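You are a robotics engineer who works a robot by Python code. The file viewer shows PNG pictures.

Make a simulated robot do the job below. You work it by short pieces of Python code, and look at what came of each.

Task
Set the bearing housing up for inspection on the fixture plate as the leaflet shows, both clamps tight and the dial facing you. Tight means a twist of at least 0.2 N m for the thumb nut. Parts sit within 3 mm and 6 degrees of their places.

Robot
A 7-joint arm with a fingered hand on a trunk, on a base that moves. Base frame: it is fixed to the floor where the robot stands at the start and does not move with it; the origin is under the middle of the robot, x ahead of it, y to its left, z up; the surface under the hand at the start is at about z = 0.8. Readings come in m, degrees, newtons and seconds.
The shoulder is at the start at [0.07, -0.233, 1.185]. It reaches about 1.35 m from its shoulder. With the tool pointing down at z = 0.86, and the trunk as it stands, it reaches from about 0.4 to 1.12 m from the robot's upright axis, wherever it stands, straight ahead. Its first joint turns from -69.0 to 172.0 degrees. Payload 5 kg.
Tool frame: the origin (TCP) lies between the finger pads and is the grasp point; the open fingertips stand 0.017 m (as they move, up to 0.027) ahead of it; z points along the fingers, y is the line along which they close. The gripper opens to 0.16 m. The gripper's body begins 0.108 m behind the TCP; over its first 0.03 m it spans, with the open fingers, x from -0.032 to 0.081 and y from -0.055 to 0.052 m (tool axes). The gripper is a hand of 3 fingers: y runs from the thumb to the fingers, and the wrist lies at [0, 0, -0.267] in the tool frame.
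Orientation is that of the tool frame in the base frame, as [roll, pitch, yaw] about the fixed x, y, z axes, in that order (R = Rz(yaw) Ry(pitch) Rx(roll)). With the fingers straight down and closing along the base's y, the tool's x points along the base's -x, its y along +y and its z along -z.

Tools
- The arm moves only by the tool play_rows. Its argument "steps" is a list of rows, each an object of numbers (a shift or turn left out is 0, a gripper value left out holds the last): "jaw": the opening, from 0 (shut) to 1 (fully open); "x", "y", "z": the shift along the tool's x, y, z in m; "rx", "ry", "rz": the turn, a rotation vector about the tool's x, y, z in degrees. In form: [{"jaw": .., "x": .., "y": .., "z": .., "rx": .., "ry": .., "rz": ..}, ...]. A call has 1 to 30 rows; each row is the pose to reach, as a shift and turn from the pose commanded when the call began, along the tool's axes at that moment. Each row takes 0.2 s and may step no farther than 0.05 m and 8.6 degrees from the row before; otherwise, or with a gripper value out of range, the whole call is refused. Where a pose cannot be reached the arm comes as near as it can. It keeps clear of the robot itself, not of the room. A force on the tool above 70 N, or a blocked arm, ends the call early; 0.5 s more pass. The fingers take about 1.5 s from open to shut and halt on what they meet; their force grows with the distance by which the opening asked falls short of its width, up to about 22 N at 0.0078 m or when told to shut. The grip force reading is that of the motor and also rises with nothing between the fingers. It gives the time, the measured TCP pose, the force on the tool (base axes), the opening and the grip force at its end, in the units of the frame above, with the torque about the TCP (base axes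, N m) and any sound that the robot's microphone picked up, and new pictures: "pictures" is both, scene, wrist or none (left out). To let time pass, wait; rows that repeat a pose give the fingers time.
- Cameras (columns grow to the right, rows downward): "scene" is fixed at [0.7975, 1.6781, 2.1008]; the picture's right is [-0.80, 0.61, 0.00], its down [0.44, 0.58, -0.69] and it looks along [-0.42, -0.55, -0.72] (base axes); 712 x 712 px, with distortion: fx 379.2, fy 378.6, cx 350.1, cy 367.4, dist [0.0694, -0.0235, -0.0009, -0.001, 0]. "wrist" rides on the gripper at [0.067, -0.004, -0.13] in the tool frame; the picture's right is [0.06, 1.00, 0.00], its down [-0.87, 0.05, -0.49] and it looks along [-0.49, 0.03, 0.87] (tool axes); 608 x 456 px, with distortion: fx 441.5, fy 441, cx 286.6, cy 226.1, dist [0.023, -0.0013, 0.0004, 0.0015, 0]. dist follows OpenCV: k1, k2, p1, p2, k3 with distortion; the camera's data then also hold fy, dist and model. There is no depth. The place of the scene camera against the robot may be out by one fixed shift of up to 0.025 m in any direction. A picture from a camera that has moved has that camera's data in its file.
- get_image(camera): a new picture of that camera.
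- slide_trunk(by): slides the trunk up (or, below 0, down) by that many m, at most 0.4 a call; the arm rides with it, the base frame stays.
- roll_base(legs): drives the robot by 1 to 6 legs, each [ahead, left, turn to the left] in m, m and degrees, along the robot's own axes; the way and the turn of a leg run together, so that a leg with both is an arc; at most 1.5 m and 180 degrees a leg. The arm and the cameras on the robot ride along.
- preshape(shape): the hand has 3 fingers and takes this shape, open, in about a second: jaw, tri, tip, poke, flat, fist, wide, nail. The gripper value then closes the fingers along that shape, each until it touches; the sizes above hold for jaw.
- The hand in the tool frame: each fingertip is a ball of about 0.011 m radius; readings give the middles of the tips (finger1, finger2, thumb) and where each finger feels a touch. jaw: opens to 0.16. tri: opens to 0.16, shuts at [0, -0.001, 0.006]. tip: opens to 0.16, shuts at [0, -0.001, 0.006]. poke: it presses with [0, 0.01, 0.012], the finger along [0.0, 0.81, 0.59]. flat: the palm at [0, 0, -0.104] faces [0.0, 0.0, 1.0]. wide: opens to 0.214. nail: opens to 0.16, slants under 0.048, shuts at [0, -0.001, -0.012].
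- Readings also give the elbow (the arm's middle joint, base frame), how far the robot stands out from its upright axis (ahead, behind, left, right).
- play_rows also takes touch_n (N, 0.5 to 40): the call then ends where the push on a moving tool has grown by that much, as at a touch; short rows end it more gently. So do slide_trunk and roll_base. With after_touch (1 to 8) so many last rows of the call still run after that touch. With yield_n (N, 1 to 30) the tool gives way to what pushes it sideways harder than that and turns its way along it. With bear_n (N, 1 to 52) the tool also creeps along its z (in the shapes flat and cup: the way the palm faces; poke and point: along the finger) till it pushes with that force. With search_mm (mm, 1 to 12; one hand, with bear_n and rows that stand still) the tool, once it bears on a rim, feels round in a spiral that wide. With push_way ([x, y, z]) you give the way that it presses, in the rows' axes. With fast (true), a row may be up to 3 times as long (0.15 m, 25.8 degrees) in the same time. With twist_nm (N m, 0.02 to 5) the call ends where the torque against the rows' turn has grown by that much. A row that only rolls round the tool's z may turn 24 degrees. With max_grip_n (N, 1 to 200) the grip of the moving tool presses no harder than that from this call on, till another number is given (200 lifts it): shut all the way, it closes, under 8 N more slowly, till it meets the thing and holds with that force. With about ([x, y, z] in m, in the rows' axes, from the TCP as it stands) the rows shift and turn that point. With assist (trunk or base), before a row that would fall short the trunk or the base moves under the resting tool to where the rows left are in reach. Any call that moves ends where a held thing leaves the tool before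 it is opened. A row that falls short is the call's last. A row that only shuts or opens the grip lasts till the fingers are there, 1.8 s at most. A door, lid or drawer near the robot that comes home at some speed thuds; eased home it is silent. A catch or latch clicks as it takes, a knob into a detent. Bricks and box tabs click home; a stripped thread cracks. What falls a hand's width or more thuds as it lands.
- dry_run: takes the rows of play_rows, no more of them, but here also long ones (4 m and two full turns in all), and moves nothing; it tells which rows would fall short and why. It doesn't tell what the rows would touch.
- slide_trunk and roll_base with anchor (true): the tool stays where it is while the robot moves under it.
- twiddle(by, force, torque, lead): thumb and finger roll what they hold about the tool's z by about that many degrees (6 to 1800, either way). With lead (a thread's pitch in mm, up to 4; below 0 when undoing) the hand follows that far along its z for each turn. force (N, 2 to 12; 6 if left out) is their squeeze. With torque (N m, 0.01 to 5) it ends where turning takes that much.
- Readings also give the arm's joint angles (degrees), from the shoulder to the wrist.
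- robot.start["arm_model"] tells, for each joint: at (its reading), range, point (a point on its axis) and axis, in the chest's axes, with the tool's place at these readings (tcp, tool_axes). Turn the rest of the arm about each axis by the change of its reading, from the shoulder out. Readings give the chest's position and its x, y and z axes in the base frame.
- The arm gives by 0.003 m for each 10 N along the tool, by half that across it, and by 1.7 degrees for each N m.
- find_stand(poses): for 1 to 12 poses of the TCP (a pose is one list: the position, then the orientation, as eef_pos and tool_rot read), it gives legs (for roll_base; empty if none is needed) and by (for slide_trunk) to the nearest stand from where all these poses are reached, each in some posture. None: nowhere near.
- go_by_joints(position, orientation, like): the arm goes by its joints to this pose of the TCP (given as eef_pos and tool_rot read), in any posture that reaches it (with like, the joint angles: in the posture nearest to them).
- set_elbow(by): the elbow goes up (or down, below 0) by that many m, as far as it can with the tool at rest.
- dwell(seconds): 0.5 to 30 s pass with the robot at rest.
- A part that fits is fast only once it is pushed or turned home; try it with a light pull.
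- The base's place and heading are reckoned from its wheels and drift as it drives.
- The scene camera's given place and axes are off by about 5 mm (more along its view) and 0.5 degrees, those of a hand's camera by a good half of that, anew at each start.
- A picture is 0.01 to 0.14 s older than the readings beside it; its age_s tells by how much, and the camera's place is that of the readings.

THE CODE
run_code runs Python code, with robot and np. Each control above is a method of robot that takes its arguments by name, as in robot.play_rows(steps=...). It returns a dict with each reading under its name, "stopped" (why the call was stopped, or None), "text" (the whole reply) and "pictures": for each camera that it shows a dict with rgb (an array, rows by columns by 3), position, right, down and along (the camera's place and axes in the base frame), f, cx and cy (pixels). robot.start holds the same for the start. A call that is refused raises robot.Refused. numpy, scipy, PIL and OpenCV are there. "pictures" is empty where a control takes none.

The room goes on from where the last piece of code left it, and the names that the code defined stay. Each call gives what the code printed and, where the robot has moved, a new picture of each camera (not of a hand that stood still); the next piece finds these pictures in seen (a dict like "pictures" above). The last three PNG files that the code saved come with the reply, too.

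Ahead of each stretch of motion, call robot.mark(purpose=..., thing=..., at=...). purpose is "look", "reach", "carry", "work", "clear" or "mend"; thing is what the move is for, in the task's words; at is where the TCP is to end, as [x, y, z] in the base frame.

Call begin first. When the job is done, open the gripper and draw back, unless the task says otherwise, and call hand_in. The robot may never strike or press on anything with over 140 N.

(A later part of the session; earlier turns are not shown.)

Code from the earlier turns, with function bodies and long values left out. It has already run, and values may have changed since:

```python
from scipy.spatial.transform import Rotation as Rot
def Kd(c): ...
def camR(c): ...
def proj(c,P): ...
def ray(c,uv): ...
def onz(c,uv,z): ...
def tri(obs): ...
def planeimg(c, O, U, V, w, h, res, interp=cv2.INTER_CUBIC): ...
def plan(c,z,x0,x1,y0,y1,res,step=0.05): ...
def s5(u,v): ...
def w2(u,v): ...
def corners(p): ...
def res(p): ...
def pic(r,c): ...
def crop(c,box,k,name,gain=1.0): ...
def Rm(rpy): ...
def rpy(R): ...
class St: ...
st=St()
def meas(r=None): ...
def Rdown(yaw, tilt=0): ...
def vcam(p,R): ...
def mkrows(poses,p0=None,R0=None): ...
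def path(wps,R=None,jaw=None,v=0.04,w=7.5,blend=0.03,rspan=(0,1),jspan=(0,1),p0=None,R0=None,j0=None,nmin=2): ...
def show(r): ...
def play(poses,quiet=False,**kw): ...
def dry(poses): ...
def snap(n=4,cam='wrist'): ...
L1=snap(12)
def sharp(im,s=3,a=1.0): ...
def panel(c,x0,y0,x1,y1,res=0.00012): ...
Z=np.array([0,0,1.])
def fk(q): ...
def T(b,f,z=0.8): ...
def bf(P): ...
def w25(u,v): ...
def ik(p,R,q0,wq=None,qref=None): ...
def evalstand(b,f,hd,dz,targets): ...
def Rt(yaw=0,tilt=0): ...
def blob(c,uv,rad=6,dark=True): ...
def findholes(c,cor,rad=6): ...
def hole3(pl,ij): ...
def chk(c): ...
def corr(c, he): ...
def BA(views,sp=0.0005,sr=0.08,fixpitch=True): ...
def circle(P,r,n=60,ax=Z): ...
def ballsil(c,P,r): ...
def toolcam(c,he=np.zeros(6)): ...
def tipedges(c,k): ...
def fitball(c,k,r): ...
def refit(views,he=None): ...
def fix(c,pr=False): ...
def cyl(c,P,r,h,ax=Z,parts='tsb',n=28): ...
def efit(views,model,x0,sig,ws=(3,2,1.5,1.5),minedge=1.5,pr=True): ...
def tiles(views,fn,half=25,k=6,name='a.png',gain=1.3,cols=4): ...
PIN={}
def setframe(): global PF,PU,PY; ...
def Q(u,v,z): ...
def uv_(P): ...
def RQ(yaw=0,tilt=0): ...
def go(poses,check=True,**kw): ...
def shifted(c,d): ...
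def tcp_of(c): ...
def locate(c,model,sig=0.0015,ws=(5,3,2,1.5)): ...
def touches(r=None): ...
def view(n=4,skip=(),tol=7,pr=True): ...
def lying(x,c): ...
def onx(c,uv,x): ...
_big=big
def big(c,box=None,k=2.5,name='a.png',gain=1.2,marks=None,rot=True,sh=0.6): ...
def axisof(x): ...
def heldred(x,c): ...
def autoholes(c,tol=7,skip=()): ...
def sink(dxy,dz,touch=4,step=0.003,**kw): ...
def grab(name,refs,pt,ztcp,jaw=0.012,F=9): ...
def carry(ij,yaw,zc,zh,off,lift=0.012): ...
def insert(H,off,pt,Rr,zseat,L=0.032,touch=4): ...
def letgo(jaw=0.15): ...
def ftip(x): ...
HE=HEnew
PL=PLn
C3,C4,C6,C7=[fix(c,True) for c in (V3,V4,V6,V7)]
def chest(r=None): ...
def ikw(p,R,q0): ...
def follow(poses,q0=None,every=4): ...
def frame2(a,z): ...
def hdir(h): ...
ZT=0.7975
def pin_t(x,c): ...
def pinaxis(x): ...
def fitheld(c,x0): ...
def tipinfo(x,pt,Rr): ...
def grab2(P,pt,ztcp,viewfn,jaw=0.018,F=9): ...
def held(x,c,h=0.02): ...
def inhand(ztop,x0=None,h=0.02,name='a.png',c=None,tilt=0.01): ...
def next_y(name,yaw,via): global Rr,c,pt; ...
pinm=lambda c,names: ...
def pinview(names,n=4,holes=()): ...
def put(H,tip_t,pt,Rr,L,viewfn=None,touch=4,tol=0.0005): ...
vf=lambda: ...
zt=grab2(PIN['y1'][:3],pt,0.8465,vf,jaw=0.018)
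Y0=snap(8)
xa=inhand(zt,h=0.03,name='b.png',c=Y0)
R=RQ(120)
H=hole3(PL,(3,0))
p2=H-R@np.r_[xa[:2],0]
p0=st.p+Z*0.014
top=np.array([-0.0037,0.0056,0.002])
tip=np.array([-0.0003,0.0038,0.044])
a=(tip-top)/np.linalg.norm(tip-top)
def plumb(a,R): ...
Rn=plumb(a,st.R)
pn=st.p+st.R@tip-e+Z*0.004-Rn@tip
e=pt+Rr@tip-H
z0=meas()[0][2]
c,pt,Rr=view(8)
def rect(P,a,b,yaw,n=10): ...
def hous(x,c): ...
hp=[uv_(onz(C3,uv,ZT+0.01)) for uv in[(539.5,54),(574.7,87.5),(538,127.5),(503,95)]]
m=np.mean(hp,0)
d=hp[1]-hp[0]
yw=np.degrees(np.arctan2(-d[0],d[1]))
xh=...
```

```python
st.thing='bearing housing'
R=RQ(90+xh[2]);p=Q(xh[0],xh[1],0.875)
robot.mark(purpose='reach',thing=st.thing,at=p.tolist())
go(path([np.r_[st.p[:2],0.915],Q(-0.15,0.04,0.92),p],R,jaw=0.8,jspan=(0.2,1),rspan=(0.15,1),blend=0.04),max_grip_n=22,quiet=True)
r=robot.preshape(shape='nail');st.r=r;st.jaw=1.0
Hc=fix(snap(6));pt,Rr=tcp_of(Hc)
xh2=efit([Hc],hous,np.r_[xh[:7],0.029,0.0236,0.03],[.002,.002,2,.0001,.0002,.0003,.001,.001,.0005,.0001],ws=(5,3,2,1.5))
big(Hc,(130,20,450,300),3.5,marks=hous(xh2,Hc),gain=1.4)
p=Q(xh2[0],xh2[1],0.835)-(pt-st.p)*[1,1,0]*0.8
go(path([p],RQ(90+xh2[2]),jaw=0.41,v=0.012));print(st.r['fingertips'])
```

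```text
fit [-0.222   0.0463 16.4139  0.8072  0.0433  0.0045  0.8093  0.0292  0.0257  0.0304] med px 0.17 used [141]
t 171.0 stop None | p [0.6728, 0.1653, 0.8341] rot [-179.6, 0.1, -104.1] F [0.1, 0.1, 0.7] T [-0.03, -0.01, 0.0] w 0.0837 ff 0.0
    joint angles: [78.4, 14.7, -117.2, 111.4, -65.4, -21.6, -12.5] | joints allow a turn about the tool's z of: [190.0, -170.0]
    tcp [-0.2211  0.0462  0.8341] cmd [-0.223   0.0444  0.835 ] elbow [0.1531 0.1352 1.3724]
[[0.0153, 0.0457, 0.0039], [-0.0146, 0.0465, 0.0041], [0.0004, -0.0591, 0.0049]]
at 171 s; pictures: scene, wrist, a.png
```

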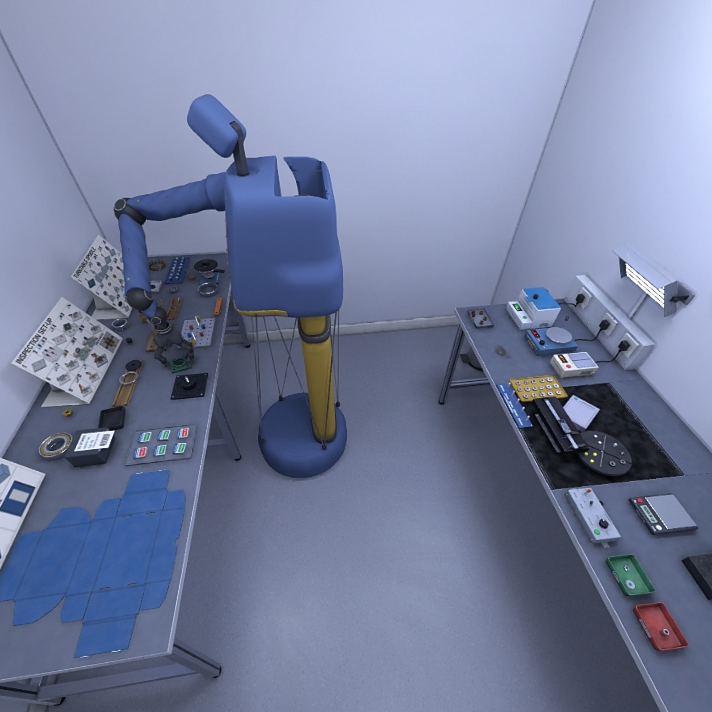

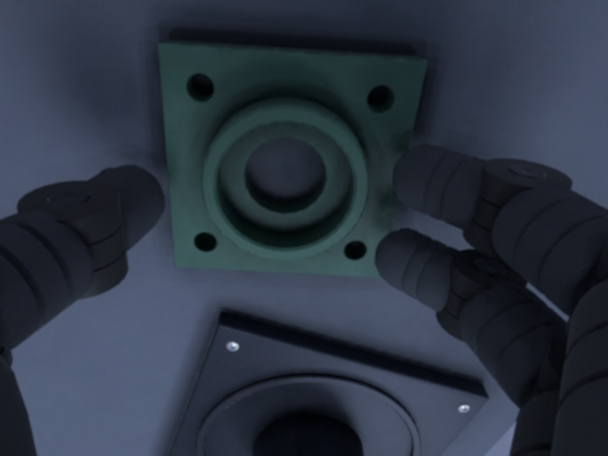

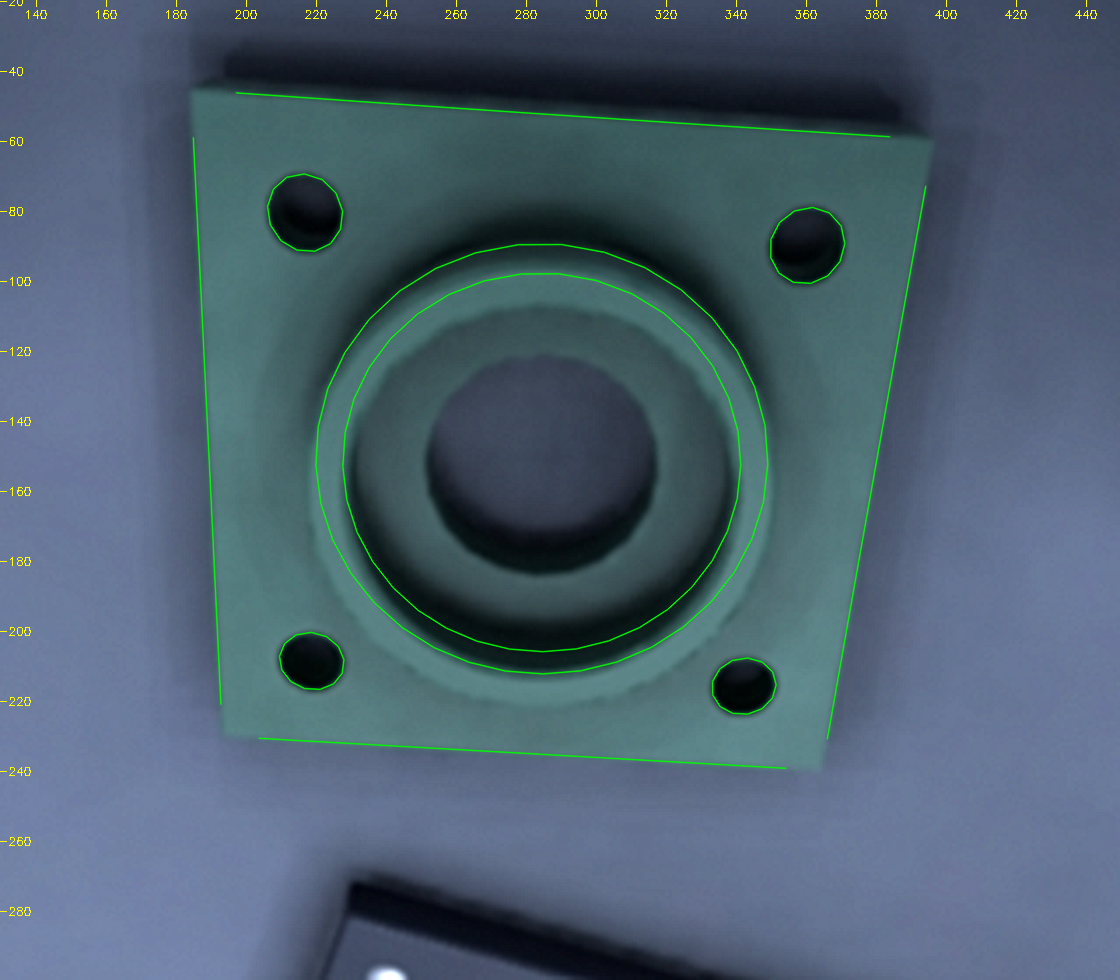

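```python
r=robot.dwell(seconds=0.5);st.r=r;show(r);print(r['fingertips'])
Hd=fix(snap(6));pt,Rr=tcp_of(Hd)
def flange(x,c):
    u,v,yaw,zf=x;P=Q(u,v,zf);f=hdir(yaw);r_=np.cross(f,Z)
    return rect(P,0.043,0.043,yaw)+[circle(P+r_*0.03*i+f*0.03*j,0.0044,14) for i in(-1,1) for j in(-1,1)]
xf=efit([Hd],flange,[-0.221,0.046,16.4,0.807],[.002,.002,1,.002],ws=(6,4,2,1.5))
boss=lambda x,c:[circle(Q(xf[0],xf[1],xf[3]+x[0]),x[1],40),circle(Q(xf[0],xf[1],xf[3]+x[0]),x[2],40),circle(Q(xf[0],xf[1],xf[3]+x[3]),x[4],30)]
xb_=efit([Hd],boss,[0.010,0.029,0.0236,-0.003,0.015],[.002,.001,.0005,.002,.001],ws=(5,3,2,1.5))
big(Hd,(110,20,470,310),3.5,marks=flange(xf,Hd)+boss(xb_,Hd),gain=1.5);print(uv_(pt))
```

```text
t 171.8 stop None | p [0.6728, 0.1653, 0.8342] rot [-179.6, 0.1, -104.1] F [0.7, -0.8, -0.6] T [0.0, 0.01, -0.02] w 0.067 ff 0.1
    mean force: [0.05, 0.2, 0.18] | joint angles: [78.4, 14.7, -117.2, 111.4, -65.4, -21.7, -12.5]
[[0.0161, 0.0372, 0.0008], [-0.0151, 0.0375, 0.0012], [0.0, -0.0395, 0.0021]]
fit [-0.2202  0.0472 16.3226  0.8089] med px 0.18 used [84]
fit [0.0105 0.0289 0.0239 0.     0.015 ] med px 0.23 used [108]
[-0.2224  0.0475  0.8357]
at 172 s; pictures: scene, wrist, a.png
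```

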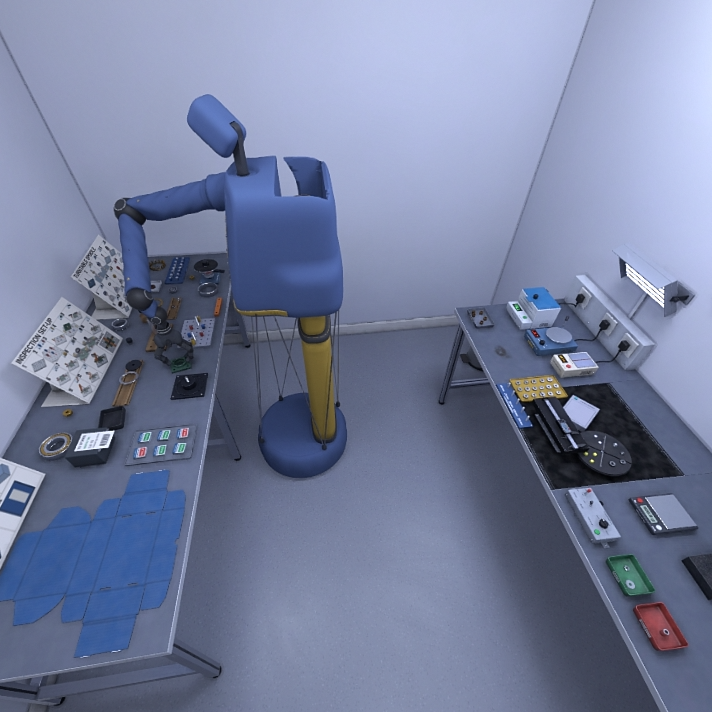

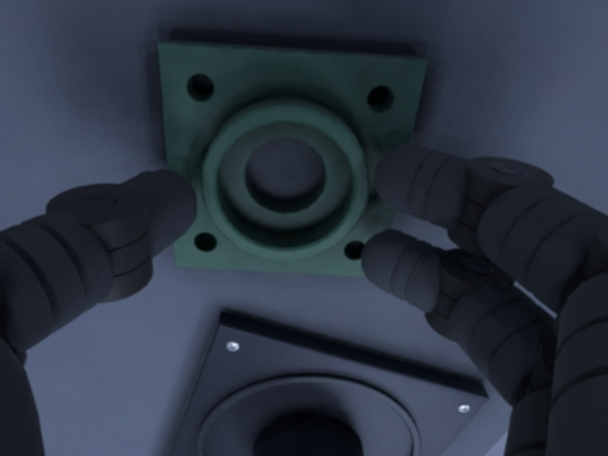

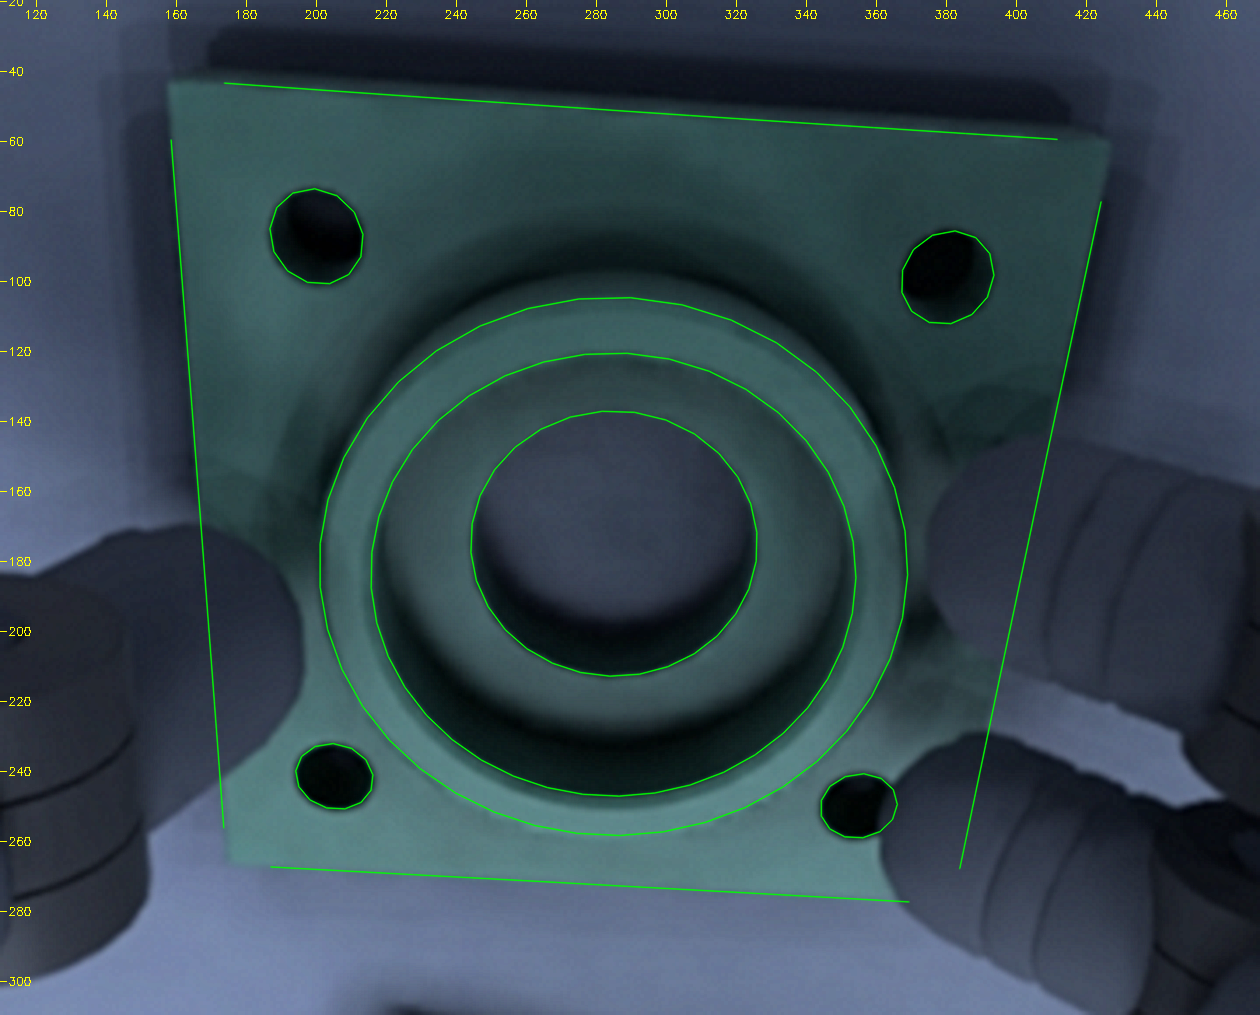

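```python
R=st.R@Rot.from_euler('x',1.5,degrees=True).as_matrix()   # thumb side a little up, so all nails land together
print((R@[0,-0.04,0])[2])
p=st.p+(Q(xf[0],xf[1],0)-pt)*[1,1,0]-R[:,1]*0.0012
go([(p,R,0.45),(p-Z*0.003,R,0.45)],quiet=True)
sink(np.zeros(2),-0.013,touch=3,step=0.002);print(st.r['fingertips'])
p=st.p.copy();R=st.R
go([(p,R),(p,R,0.25),(p,R,0.25),(p,R,0.25),(p,R,0.25)],bear_n=3,max_grip_n=12);print(st.r['fingertips'])
def housheld(x,c):
    # x: middle of the flange's top in the tool frame, turn (rotation vector, deg)
    M=Rot.from_rotvec(x[3:6],degrees=True).as_matrix();L=[]
    s=np.linspace(-0.04,0.04,9)[:,None]
    for k in(1,-1):L.append(np.array([0.043*k,0,0])+s*[0,1,0])
    for k in(1,-1):L.append(np.array([0,0.043*k,0])+np.linspace(0.028,0.041,4)[:,None]*[1,0,0])
    L+=[circle([0.03*i,0.03*j,0],0.0044,14) for i,j in((1,1),(1,-1),(-1,-1),(-1,1))]
    L+=[circle([0,0,0],0.015,24)]
    return [l@M.T+x[:3] for l in L]
Hg=snap(6);tc=toolcam(Hg,HE);xg=efit([tc],housheld,[0,0.001,0.016,-1.5,0,0],[.002,.002,.002,1,1,1],ws=(6,4,2,1.5))
big(tc,(110,20,470,330),3,'b.png',marks=housheld(xg,tc),gain=1.7)
p=st.p.copy();R=st.R
go([(p+Z*0.003,R),(p+Z*0.008,R)]+[(p+Z*0.008,R)]*4);print(st.r['fingertips'])
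Hg=snap(6);tc=toolcam(Hg,HE);xg2=efit([tc],housheld,xg,[.002,.002,.002,2,2,1],ws=(6,4,2,1.5))
big(tc,(110,20,470,330),3,'a.png',marks=housheld(xg2,tc),gain=1.7)
```

```text
0.0010470779323149258
t 174.4 stop stopped in row 6: the force on the tool changed by as much as was asked; the commanded pose now lies on the row's line, as far along as the tool got | p [0.6716, 0.163, 0.8279] rot [-178.2, 0.0, -104.2] F [-0.4, -0.5, 1.4] T [0.02, 0.03, 0.01] w 0.0719 ff 0.0
    touch: [-, [-0.0144, 0.0445, 0.0158], -] | joint angles: [78.4, 14.8, -118.1, 111.8, -64.3, -23.6, -12.5] | joints allow a turn about the tool's z of: [190.0, -170.0] | stopped in row 6: the force on the tool changed by as much as was asked; the commanded pose now lies on the row's line, as far along as the tool got
    tcp [-0.2185  0.0464  0.8279] cmd [-0.2185  0.0464  0.8279] elbow [0.1535 0.1347 1.3645]
[[0.0145, 0.0468, 0.0062], [-0.015, 0.0462, 0.0055], [0.0003, -0.0479, 0.0055]]
t 176.9 stop None | p [0.6706, 0.1638, 0.823] rot [-178.2, 0.1, -104.1] F [0.5, 0.8, 0.5] T [0.0, 0.0, -0.02] w 0.04 ff 0.0
    mean force: [0.08, 0.19, 0.47] | joint angles: [78.0, 14.8, -118.3, 111.5, -64.0, -24.0, -12.8] | joints allow a turn about the tool's z of: [190.0, -170.0]
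    tcp [-0.2187  0.0451  0.823 ] cmd [-0.2187  0.0451  0.823 ] elbow [0.1552 0.1359 1.3653]
[[0.0154, 0.0311, -0.0108], [-0.015, 0.031, -0.012], [0.0006, -0.0325, -0.0132]]
fit [-0.0004  0.0008  0.0142 -1.608   0.1438 -0.012 ] med px 0.16 used [92]
t 178.1 stop None | p [0.6726, 0.1643, 0.8299] rot [-178.2, 0.1, -104.1] F [0.5, 0.5, -0.4] T [0.0, 0.0, 0.02] w 0.04 ff 0.1
    mean force: [0.41, -0.2, -0.11] | joint angles: [78.5, 14.8, -118.0, 112.1, -64.5, -23.7, -12.3] | joints allow a turn about the tool's z of: [190.0, -170.0]
    tcp [-0.2202  0.0466  0.8299] cmd [-0.2187  0.0451  0.831 ] elbow [0.1549 0.1344 1.3699]
[[0.0154, 0.0311, -0.0108], [-0.015, 0.031, -0.012], [0.0006, -0.0325, -0.0132]]
fit [ 0.0011  0.0003  0.0128  3.3416 -4.1213  0.5244] med px 0.07 used [56]
at 178 s; pictures: scene, wrist, b.png, a.png
```

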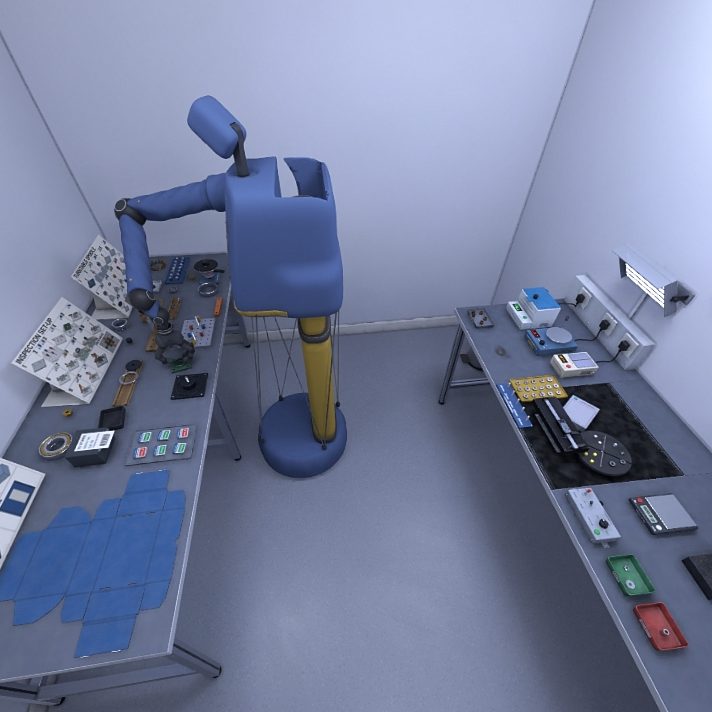

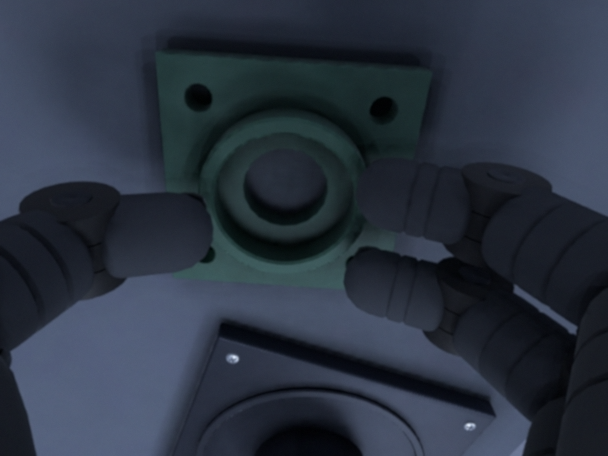

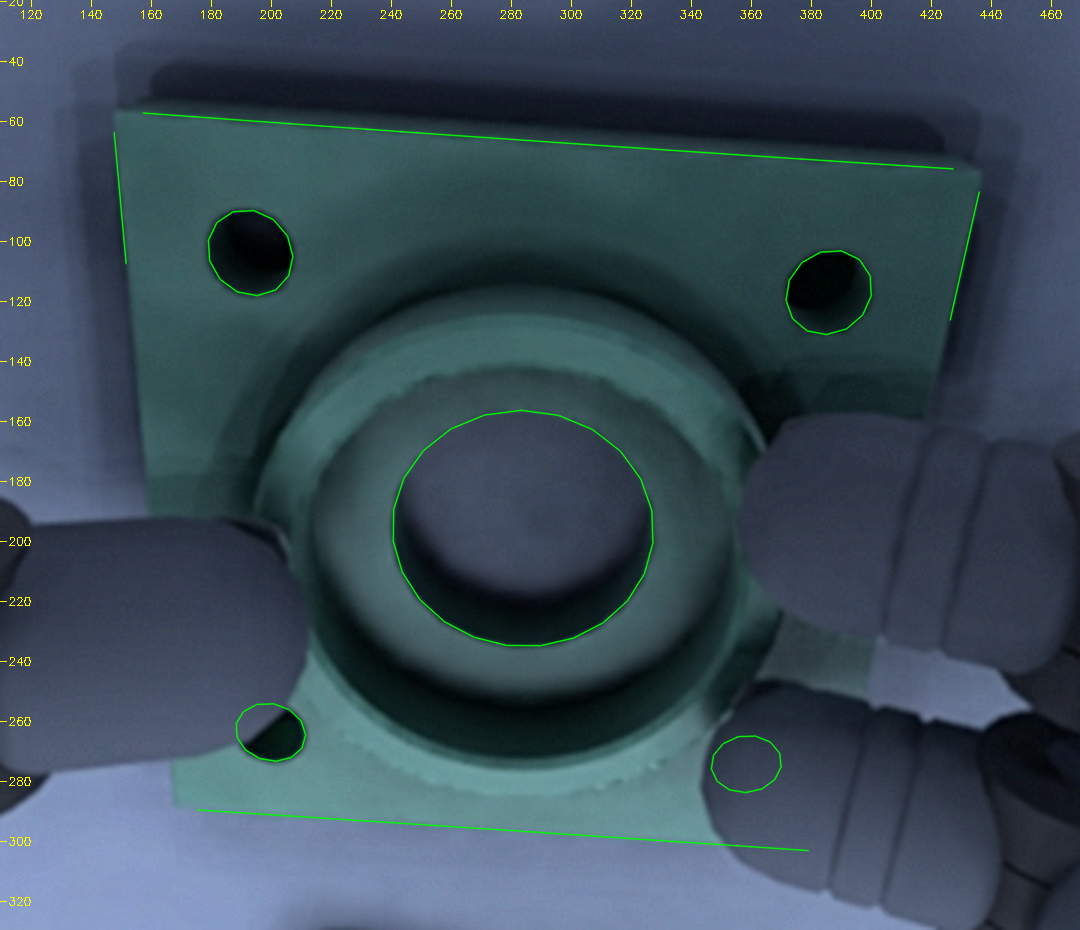

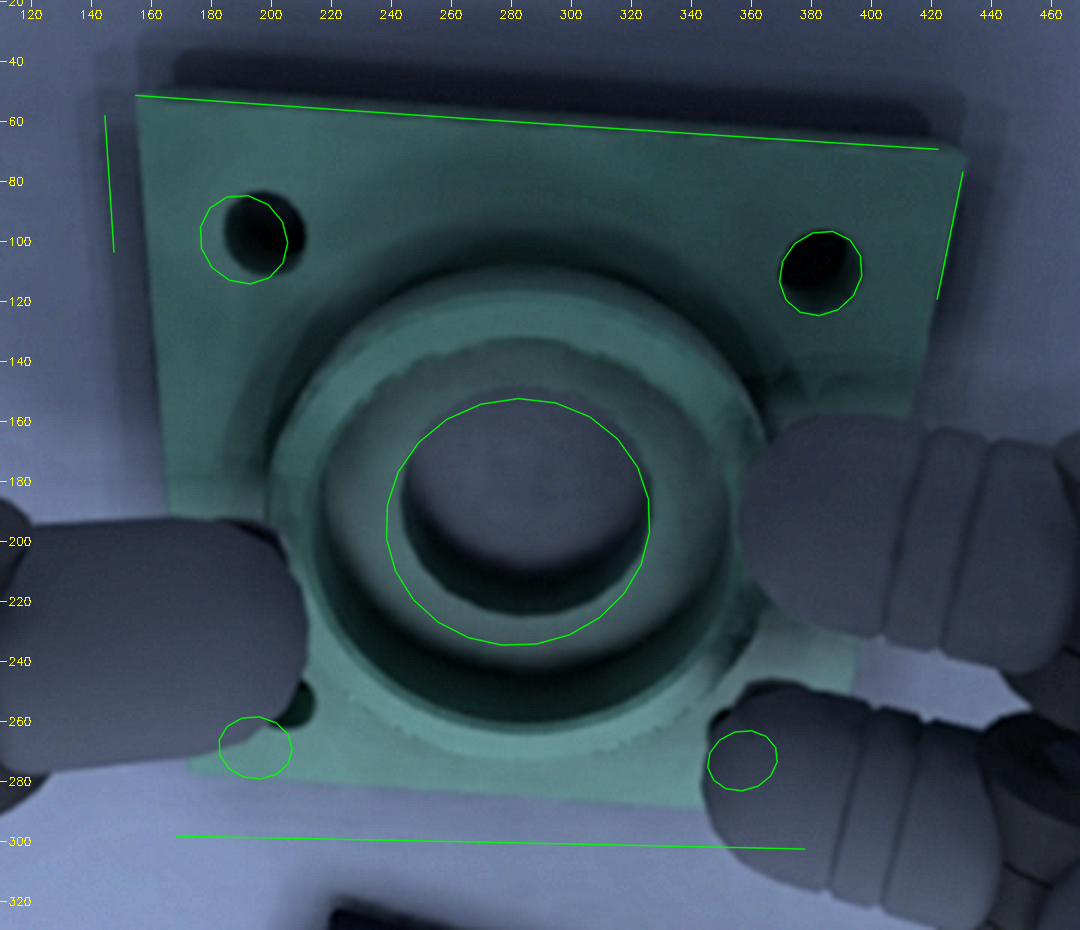

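```python
import inspect
c=snap(4); big(c,None,2,'a.png',1.3,rot=False)
s=snap(4,'scene'); 
from PIL import Image
Image.fromarray(s['rgb']).resize((1424,1424),Image.LANCZOS).save('b.png')
print(type(L1))
import os
print(os.listdir('.'))
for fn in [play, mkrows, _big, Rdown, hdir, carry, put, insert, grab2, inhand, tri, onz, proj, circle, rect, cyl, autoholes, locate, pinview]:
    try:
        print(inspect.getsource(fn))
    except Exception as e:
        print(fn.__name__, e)
```

```text
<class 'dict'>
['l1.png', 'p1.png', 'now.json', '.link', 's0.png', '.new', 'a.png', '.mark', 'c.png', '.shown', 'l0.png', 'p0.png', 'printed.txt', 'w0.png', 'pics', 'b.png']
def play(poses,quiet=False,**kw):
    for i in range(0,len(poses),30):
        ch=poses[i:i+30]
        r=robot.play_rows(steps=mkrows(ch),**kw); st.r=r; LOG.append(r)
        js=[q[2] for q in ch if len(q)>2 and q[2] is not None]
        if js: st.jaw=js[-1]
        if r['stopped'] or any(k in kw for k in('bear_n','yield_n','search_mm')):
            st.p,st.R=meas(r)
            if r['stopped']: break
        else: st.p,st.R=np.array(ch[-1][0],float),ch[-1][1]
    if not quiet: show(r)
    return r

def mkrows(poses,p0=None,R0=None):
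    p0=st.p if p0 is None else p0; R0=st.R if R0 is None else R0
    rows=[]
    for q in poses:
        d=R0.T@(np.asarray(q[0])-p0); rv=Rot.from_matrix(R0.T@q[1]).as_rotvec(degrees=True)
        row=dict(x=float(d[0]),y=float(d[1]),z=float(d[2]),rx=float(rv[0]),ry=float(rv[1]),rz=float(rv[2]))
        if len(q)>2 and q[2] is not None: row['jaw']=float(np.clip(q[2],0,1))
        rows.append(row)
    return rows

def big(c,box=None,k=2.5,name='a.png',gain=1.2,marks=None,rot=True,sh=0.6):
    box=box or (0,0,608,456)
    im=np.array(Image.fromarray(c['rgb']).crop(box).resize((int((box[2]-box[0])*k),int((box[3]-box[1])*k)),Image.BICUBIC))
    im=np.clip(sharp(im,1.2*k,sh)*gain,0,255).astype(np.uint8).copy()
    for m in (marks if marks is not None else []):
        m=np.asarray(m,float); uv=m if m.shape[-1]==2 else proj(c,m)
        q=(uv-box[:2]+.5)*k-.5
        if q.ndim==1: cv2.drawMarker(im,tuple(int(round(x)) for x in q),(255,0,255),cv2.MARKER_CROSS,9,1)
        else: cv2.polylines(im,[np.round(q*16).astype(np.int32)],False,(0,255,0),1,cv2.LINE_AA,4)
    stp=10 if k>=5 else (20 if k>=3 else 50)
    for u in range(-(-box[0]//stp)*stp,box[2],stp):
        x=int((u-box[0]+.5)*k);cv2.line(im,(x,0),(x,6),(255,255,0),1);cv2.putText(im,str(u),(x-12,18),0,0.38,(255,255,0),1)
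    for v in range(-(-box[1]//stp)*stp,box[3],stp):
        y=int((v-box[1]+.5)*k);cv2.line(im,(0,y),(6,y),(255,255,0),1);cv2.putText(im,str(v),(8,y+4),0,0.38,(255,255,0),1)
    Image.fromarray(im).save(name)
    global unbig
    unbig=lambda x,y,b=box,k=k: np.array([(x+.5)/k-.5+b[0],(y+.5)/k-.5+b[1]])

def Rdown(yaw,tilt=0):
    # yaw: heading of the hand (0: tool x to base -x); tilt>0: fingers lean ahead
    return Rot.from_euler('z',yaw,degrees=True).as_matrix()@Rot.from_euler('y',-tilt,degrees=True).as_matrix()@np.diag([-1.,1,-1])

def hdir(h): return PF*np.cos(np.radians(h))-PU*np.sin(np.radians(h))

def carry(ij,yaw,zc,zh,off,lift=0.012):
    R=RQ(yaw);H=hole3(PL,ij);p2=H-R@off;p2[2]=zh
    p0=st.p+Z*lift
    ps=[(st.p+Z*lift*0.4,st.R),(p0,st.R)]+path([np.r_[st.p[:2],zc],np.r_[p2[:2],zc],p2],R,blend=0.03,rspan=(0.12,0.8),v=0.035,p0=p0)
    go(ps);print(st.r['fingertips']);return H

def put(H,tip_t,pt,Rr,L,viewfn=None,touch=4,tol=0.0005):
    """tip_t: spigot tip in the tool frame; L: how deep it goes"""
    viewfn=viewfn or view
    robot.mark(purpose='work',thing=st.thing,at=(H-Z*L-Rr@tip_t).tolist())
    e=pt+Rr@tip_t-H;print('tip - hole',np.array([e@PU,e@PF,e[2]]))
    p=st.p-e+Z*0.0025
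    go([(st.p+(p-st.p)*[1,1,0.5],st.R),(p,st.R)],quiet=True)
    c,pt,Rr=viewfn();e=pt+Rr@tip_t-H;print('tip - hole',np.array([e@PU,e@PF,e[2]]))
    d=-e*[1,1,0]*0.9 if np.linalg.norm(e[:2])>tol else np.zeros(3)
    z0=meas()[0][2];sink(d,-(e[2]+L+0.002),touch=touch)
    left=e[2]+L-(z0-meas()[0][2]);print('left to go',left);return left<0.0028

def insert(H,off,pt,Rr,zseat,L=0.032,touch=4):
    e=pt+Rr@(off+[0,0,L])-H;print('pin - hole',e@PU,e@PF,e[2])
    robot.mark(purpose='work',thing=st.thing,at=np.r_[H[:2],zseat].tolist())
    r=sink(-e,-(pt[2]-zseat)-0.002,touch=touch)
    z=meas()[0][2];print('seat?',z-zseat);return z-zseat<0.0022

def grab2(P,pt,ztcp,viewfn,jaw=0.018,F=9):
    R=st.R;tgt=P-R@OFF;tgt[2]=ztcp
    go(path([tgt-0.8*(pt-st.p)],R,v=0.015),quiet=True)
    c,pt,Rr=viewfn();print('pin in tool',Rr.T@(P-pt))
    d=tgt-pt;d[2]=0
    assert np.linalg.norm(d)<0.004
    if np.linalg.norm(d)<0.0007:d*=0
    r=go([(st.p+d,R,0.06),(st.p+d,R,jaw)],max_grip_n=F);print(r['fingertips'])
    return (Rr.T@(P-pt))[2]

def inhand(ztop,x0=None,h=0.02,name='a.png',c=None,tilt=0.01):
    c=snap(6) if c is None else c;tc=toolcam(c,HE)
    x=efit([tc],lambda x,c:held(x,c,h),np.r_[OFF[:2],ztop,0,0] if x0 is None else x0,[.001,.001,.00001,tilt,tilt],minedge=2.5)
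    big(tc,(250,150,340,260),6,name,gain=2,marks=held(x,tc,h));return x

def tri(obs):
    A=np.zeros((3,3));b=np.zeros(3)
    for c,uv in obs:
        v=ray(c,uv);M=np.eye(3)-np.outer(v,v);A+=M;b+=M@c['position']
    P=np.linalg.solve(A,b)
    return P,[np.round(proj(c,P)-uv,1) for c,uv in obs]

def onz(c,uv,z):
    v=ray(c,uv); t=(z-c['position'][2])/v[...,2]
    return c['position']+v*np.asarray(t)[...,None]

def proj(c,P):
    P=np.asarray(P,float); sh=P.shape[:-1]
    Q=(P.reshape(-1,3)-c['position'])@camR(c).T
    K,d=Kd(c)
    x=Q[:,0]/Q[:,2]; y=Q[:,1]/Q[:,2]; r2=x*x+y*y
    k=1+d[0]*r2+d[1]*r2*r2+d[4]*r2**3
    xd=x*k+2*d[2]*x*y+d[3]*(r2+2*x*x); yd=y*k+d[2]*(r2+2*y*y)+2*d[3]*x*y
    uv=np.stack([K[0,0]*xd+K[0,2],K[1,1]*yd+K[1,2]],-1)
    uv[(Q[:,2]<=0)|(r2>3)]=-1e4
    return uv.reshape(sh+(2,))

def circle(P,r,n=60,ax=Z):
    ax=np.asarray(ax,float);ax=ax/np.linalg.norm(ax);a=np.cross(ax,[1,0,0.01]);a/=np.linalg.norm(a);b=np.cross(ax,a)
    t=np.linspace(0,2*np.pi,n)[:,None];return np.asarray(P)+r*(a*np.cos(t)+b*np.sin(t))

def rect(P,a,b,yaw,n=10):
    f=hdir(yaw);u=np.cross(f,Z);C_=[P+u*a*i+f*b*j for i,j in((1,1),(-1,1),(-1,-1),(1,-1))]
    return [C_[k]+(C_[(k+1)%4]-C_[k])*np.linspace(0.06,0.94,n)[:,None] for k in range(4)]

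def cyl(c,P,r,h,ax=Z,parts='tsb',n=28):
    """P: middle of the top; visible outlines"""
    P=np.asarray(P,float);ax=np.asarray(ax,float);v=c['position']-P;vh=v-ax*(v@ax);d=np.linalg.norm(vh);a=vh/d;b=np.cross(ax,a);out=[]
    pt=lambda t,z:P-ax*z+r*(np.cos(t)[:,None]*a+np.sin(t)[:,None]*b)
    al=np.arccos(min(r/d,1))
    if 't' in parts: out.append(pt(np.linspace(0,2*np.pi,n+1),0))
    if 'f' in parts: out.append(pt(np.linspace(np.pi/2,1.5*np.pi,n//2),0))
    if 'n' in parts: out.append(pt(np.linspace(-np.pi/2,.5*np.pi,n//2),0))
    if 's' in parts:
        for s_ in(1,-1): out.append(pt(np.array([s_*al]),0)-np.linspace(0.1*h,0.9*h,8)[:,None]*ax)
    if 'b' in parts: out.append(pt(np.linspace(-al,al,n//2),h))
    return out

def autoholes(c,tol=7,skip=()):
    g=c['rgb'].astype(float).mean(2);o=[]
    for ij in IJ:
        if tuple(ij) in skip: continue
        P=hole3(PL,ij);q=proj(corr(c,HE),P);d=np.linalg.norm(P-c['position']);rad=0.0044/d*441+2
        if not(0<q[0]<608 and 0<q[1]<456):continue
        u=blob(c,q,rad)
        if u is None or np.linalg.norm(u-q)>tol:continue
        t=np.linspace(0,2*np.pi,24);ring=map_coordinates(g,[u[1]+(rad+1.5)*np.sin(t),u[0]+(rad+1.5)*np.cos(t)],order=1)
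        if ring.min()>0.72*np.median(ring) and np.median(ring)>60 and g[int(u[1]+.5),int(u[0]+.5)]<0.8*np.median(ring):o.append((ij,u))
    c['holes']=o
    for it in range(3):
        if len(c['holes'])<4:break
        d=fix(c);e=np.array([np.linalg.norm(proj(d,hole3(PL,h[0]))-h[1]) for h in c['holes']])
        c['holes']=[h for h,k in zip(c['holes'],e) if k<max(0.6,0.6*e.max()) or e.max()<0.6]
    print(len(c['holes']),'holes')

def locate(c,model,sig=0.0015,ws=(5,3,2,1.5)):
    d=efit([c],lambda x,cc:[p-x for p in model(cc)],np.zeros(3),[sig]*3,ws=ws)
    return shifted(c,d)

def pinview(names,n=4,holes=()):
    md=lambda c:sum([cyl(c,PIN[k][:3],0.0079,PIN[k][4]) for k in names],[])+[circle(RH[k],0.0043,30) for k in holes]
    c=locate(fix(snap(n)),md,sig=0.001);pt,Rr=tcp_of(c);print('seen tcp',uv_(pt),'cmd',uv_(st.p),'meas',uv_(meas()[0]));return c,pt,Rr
at 178 s; pictures: a.png, b.png
```

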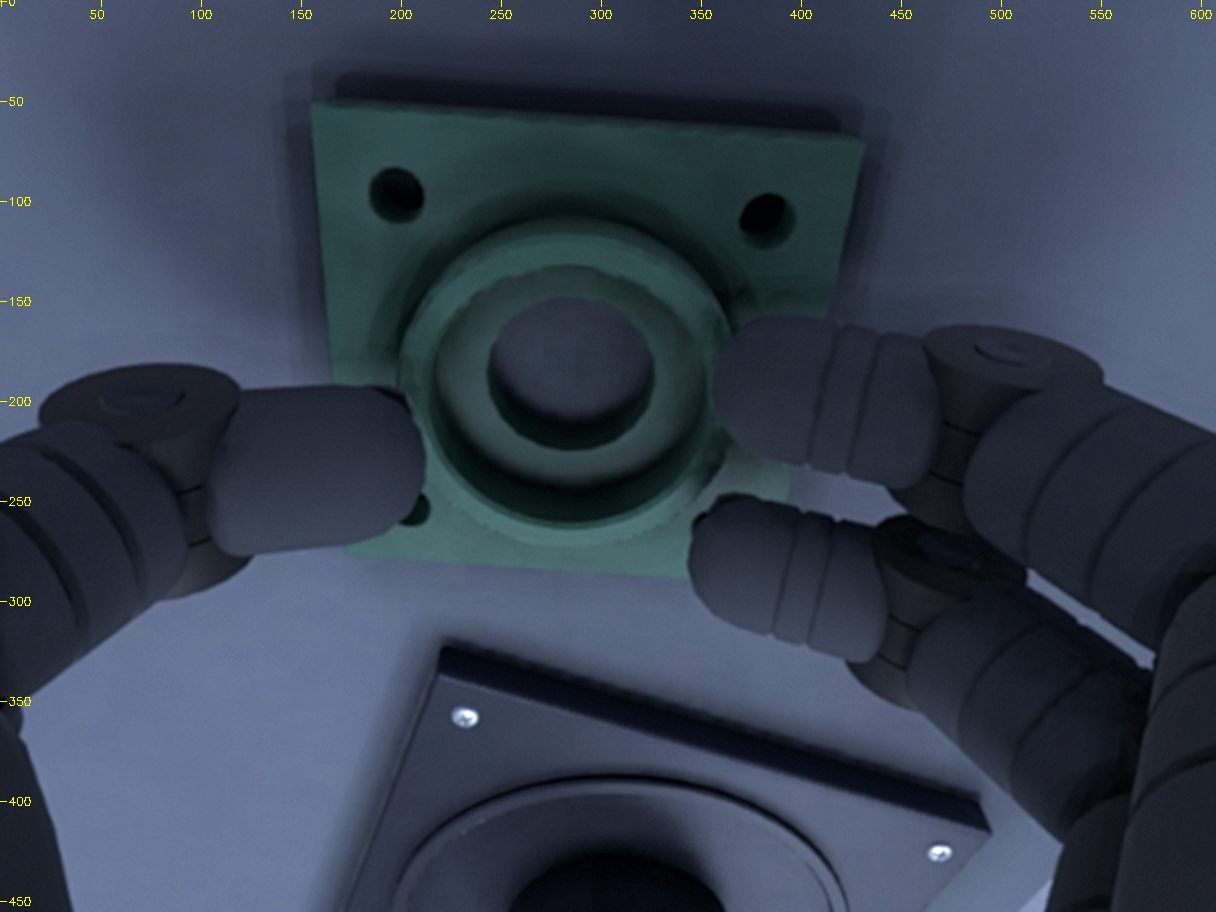

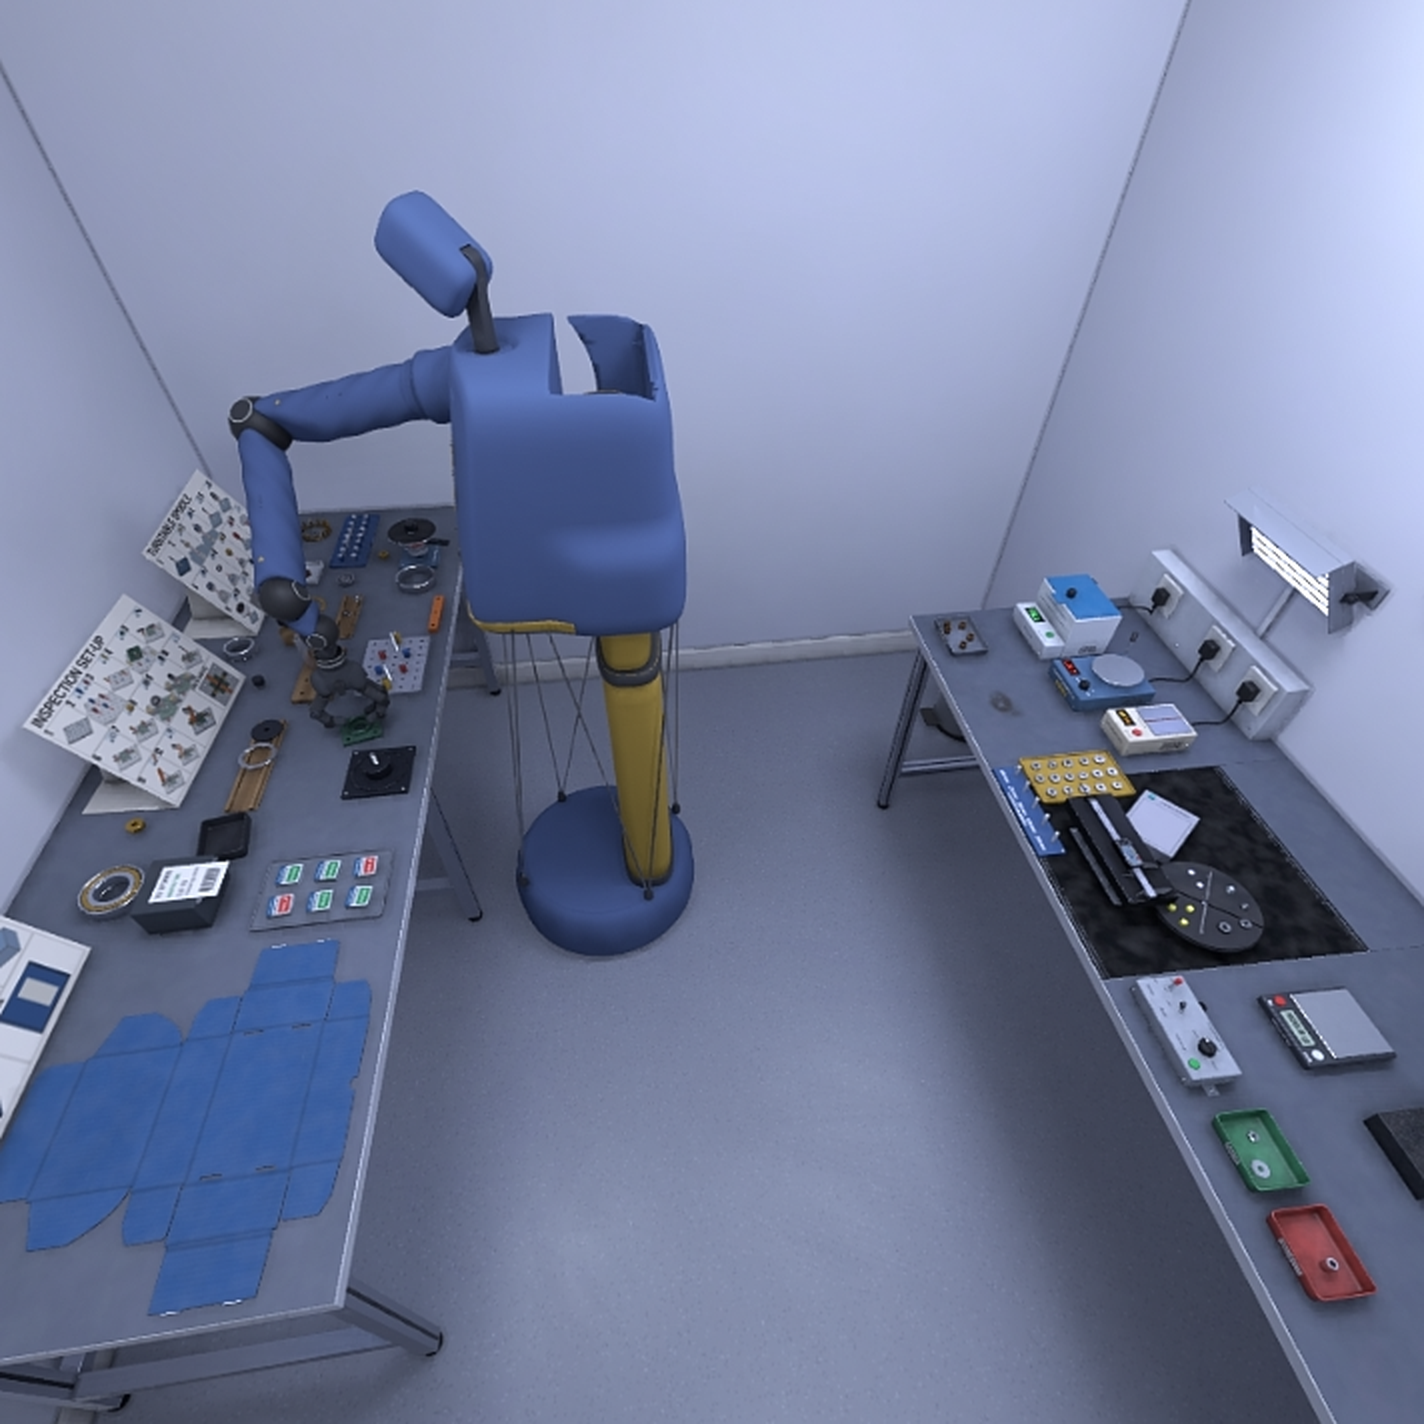

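```python
tc=toolcam(c,HE)
x=efit([tc],housheld,[0,0.001,0.022,0,0,0],[.002,.002,.002,1,1,2],ws=(8,5,3,2,1.5),minedge=2.5)
big(tc,(130,30,450,310),3.5,'a.png',2.0,marks=housheld(x,tc)+[circle(Rot.from_rotvec(x[3:6],degrees=True).apply([0,0,-0.0115])+x[:3],r_) for r_ in (0.029,0.0236)])
print(Rot.from_matrix(RQ(106.3).T@st.R).as_rotvec(degrees=True),Rot.from_matrix(RQ(106.3).T@meas()[1]).as_rotvec(degrees=True))
big(L1,None,2.5,'b.png',1.3)
```

```text
fit [-0.0001  0.0012  0.0211 -1.4581  0.1562  0.0855] med px 0.15 used [88]
[ 1.7998 -0.1029 -0.1855] [ 1.7998 -0.1029 -0.1855]
at 178 s; pictures: a.png, b.png
```

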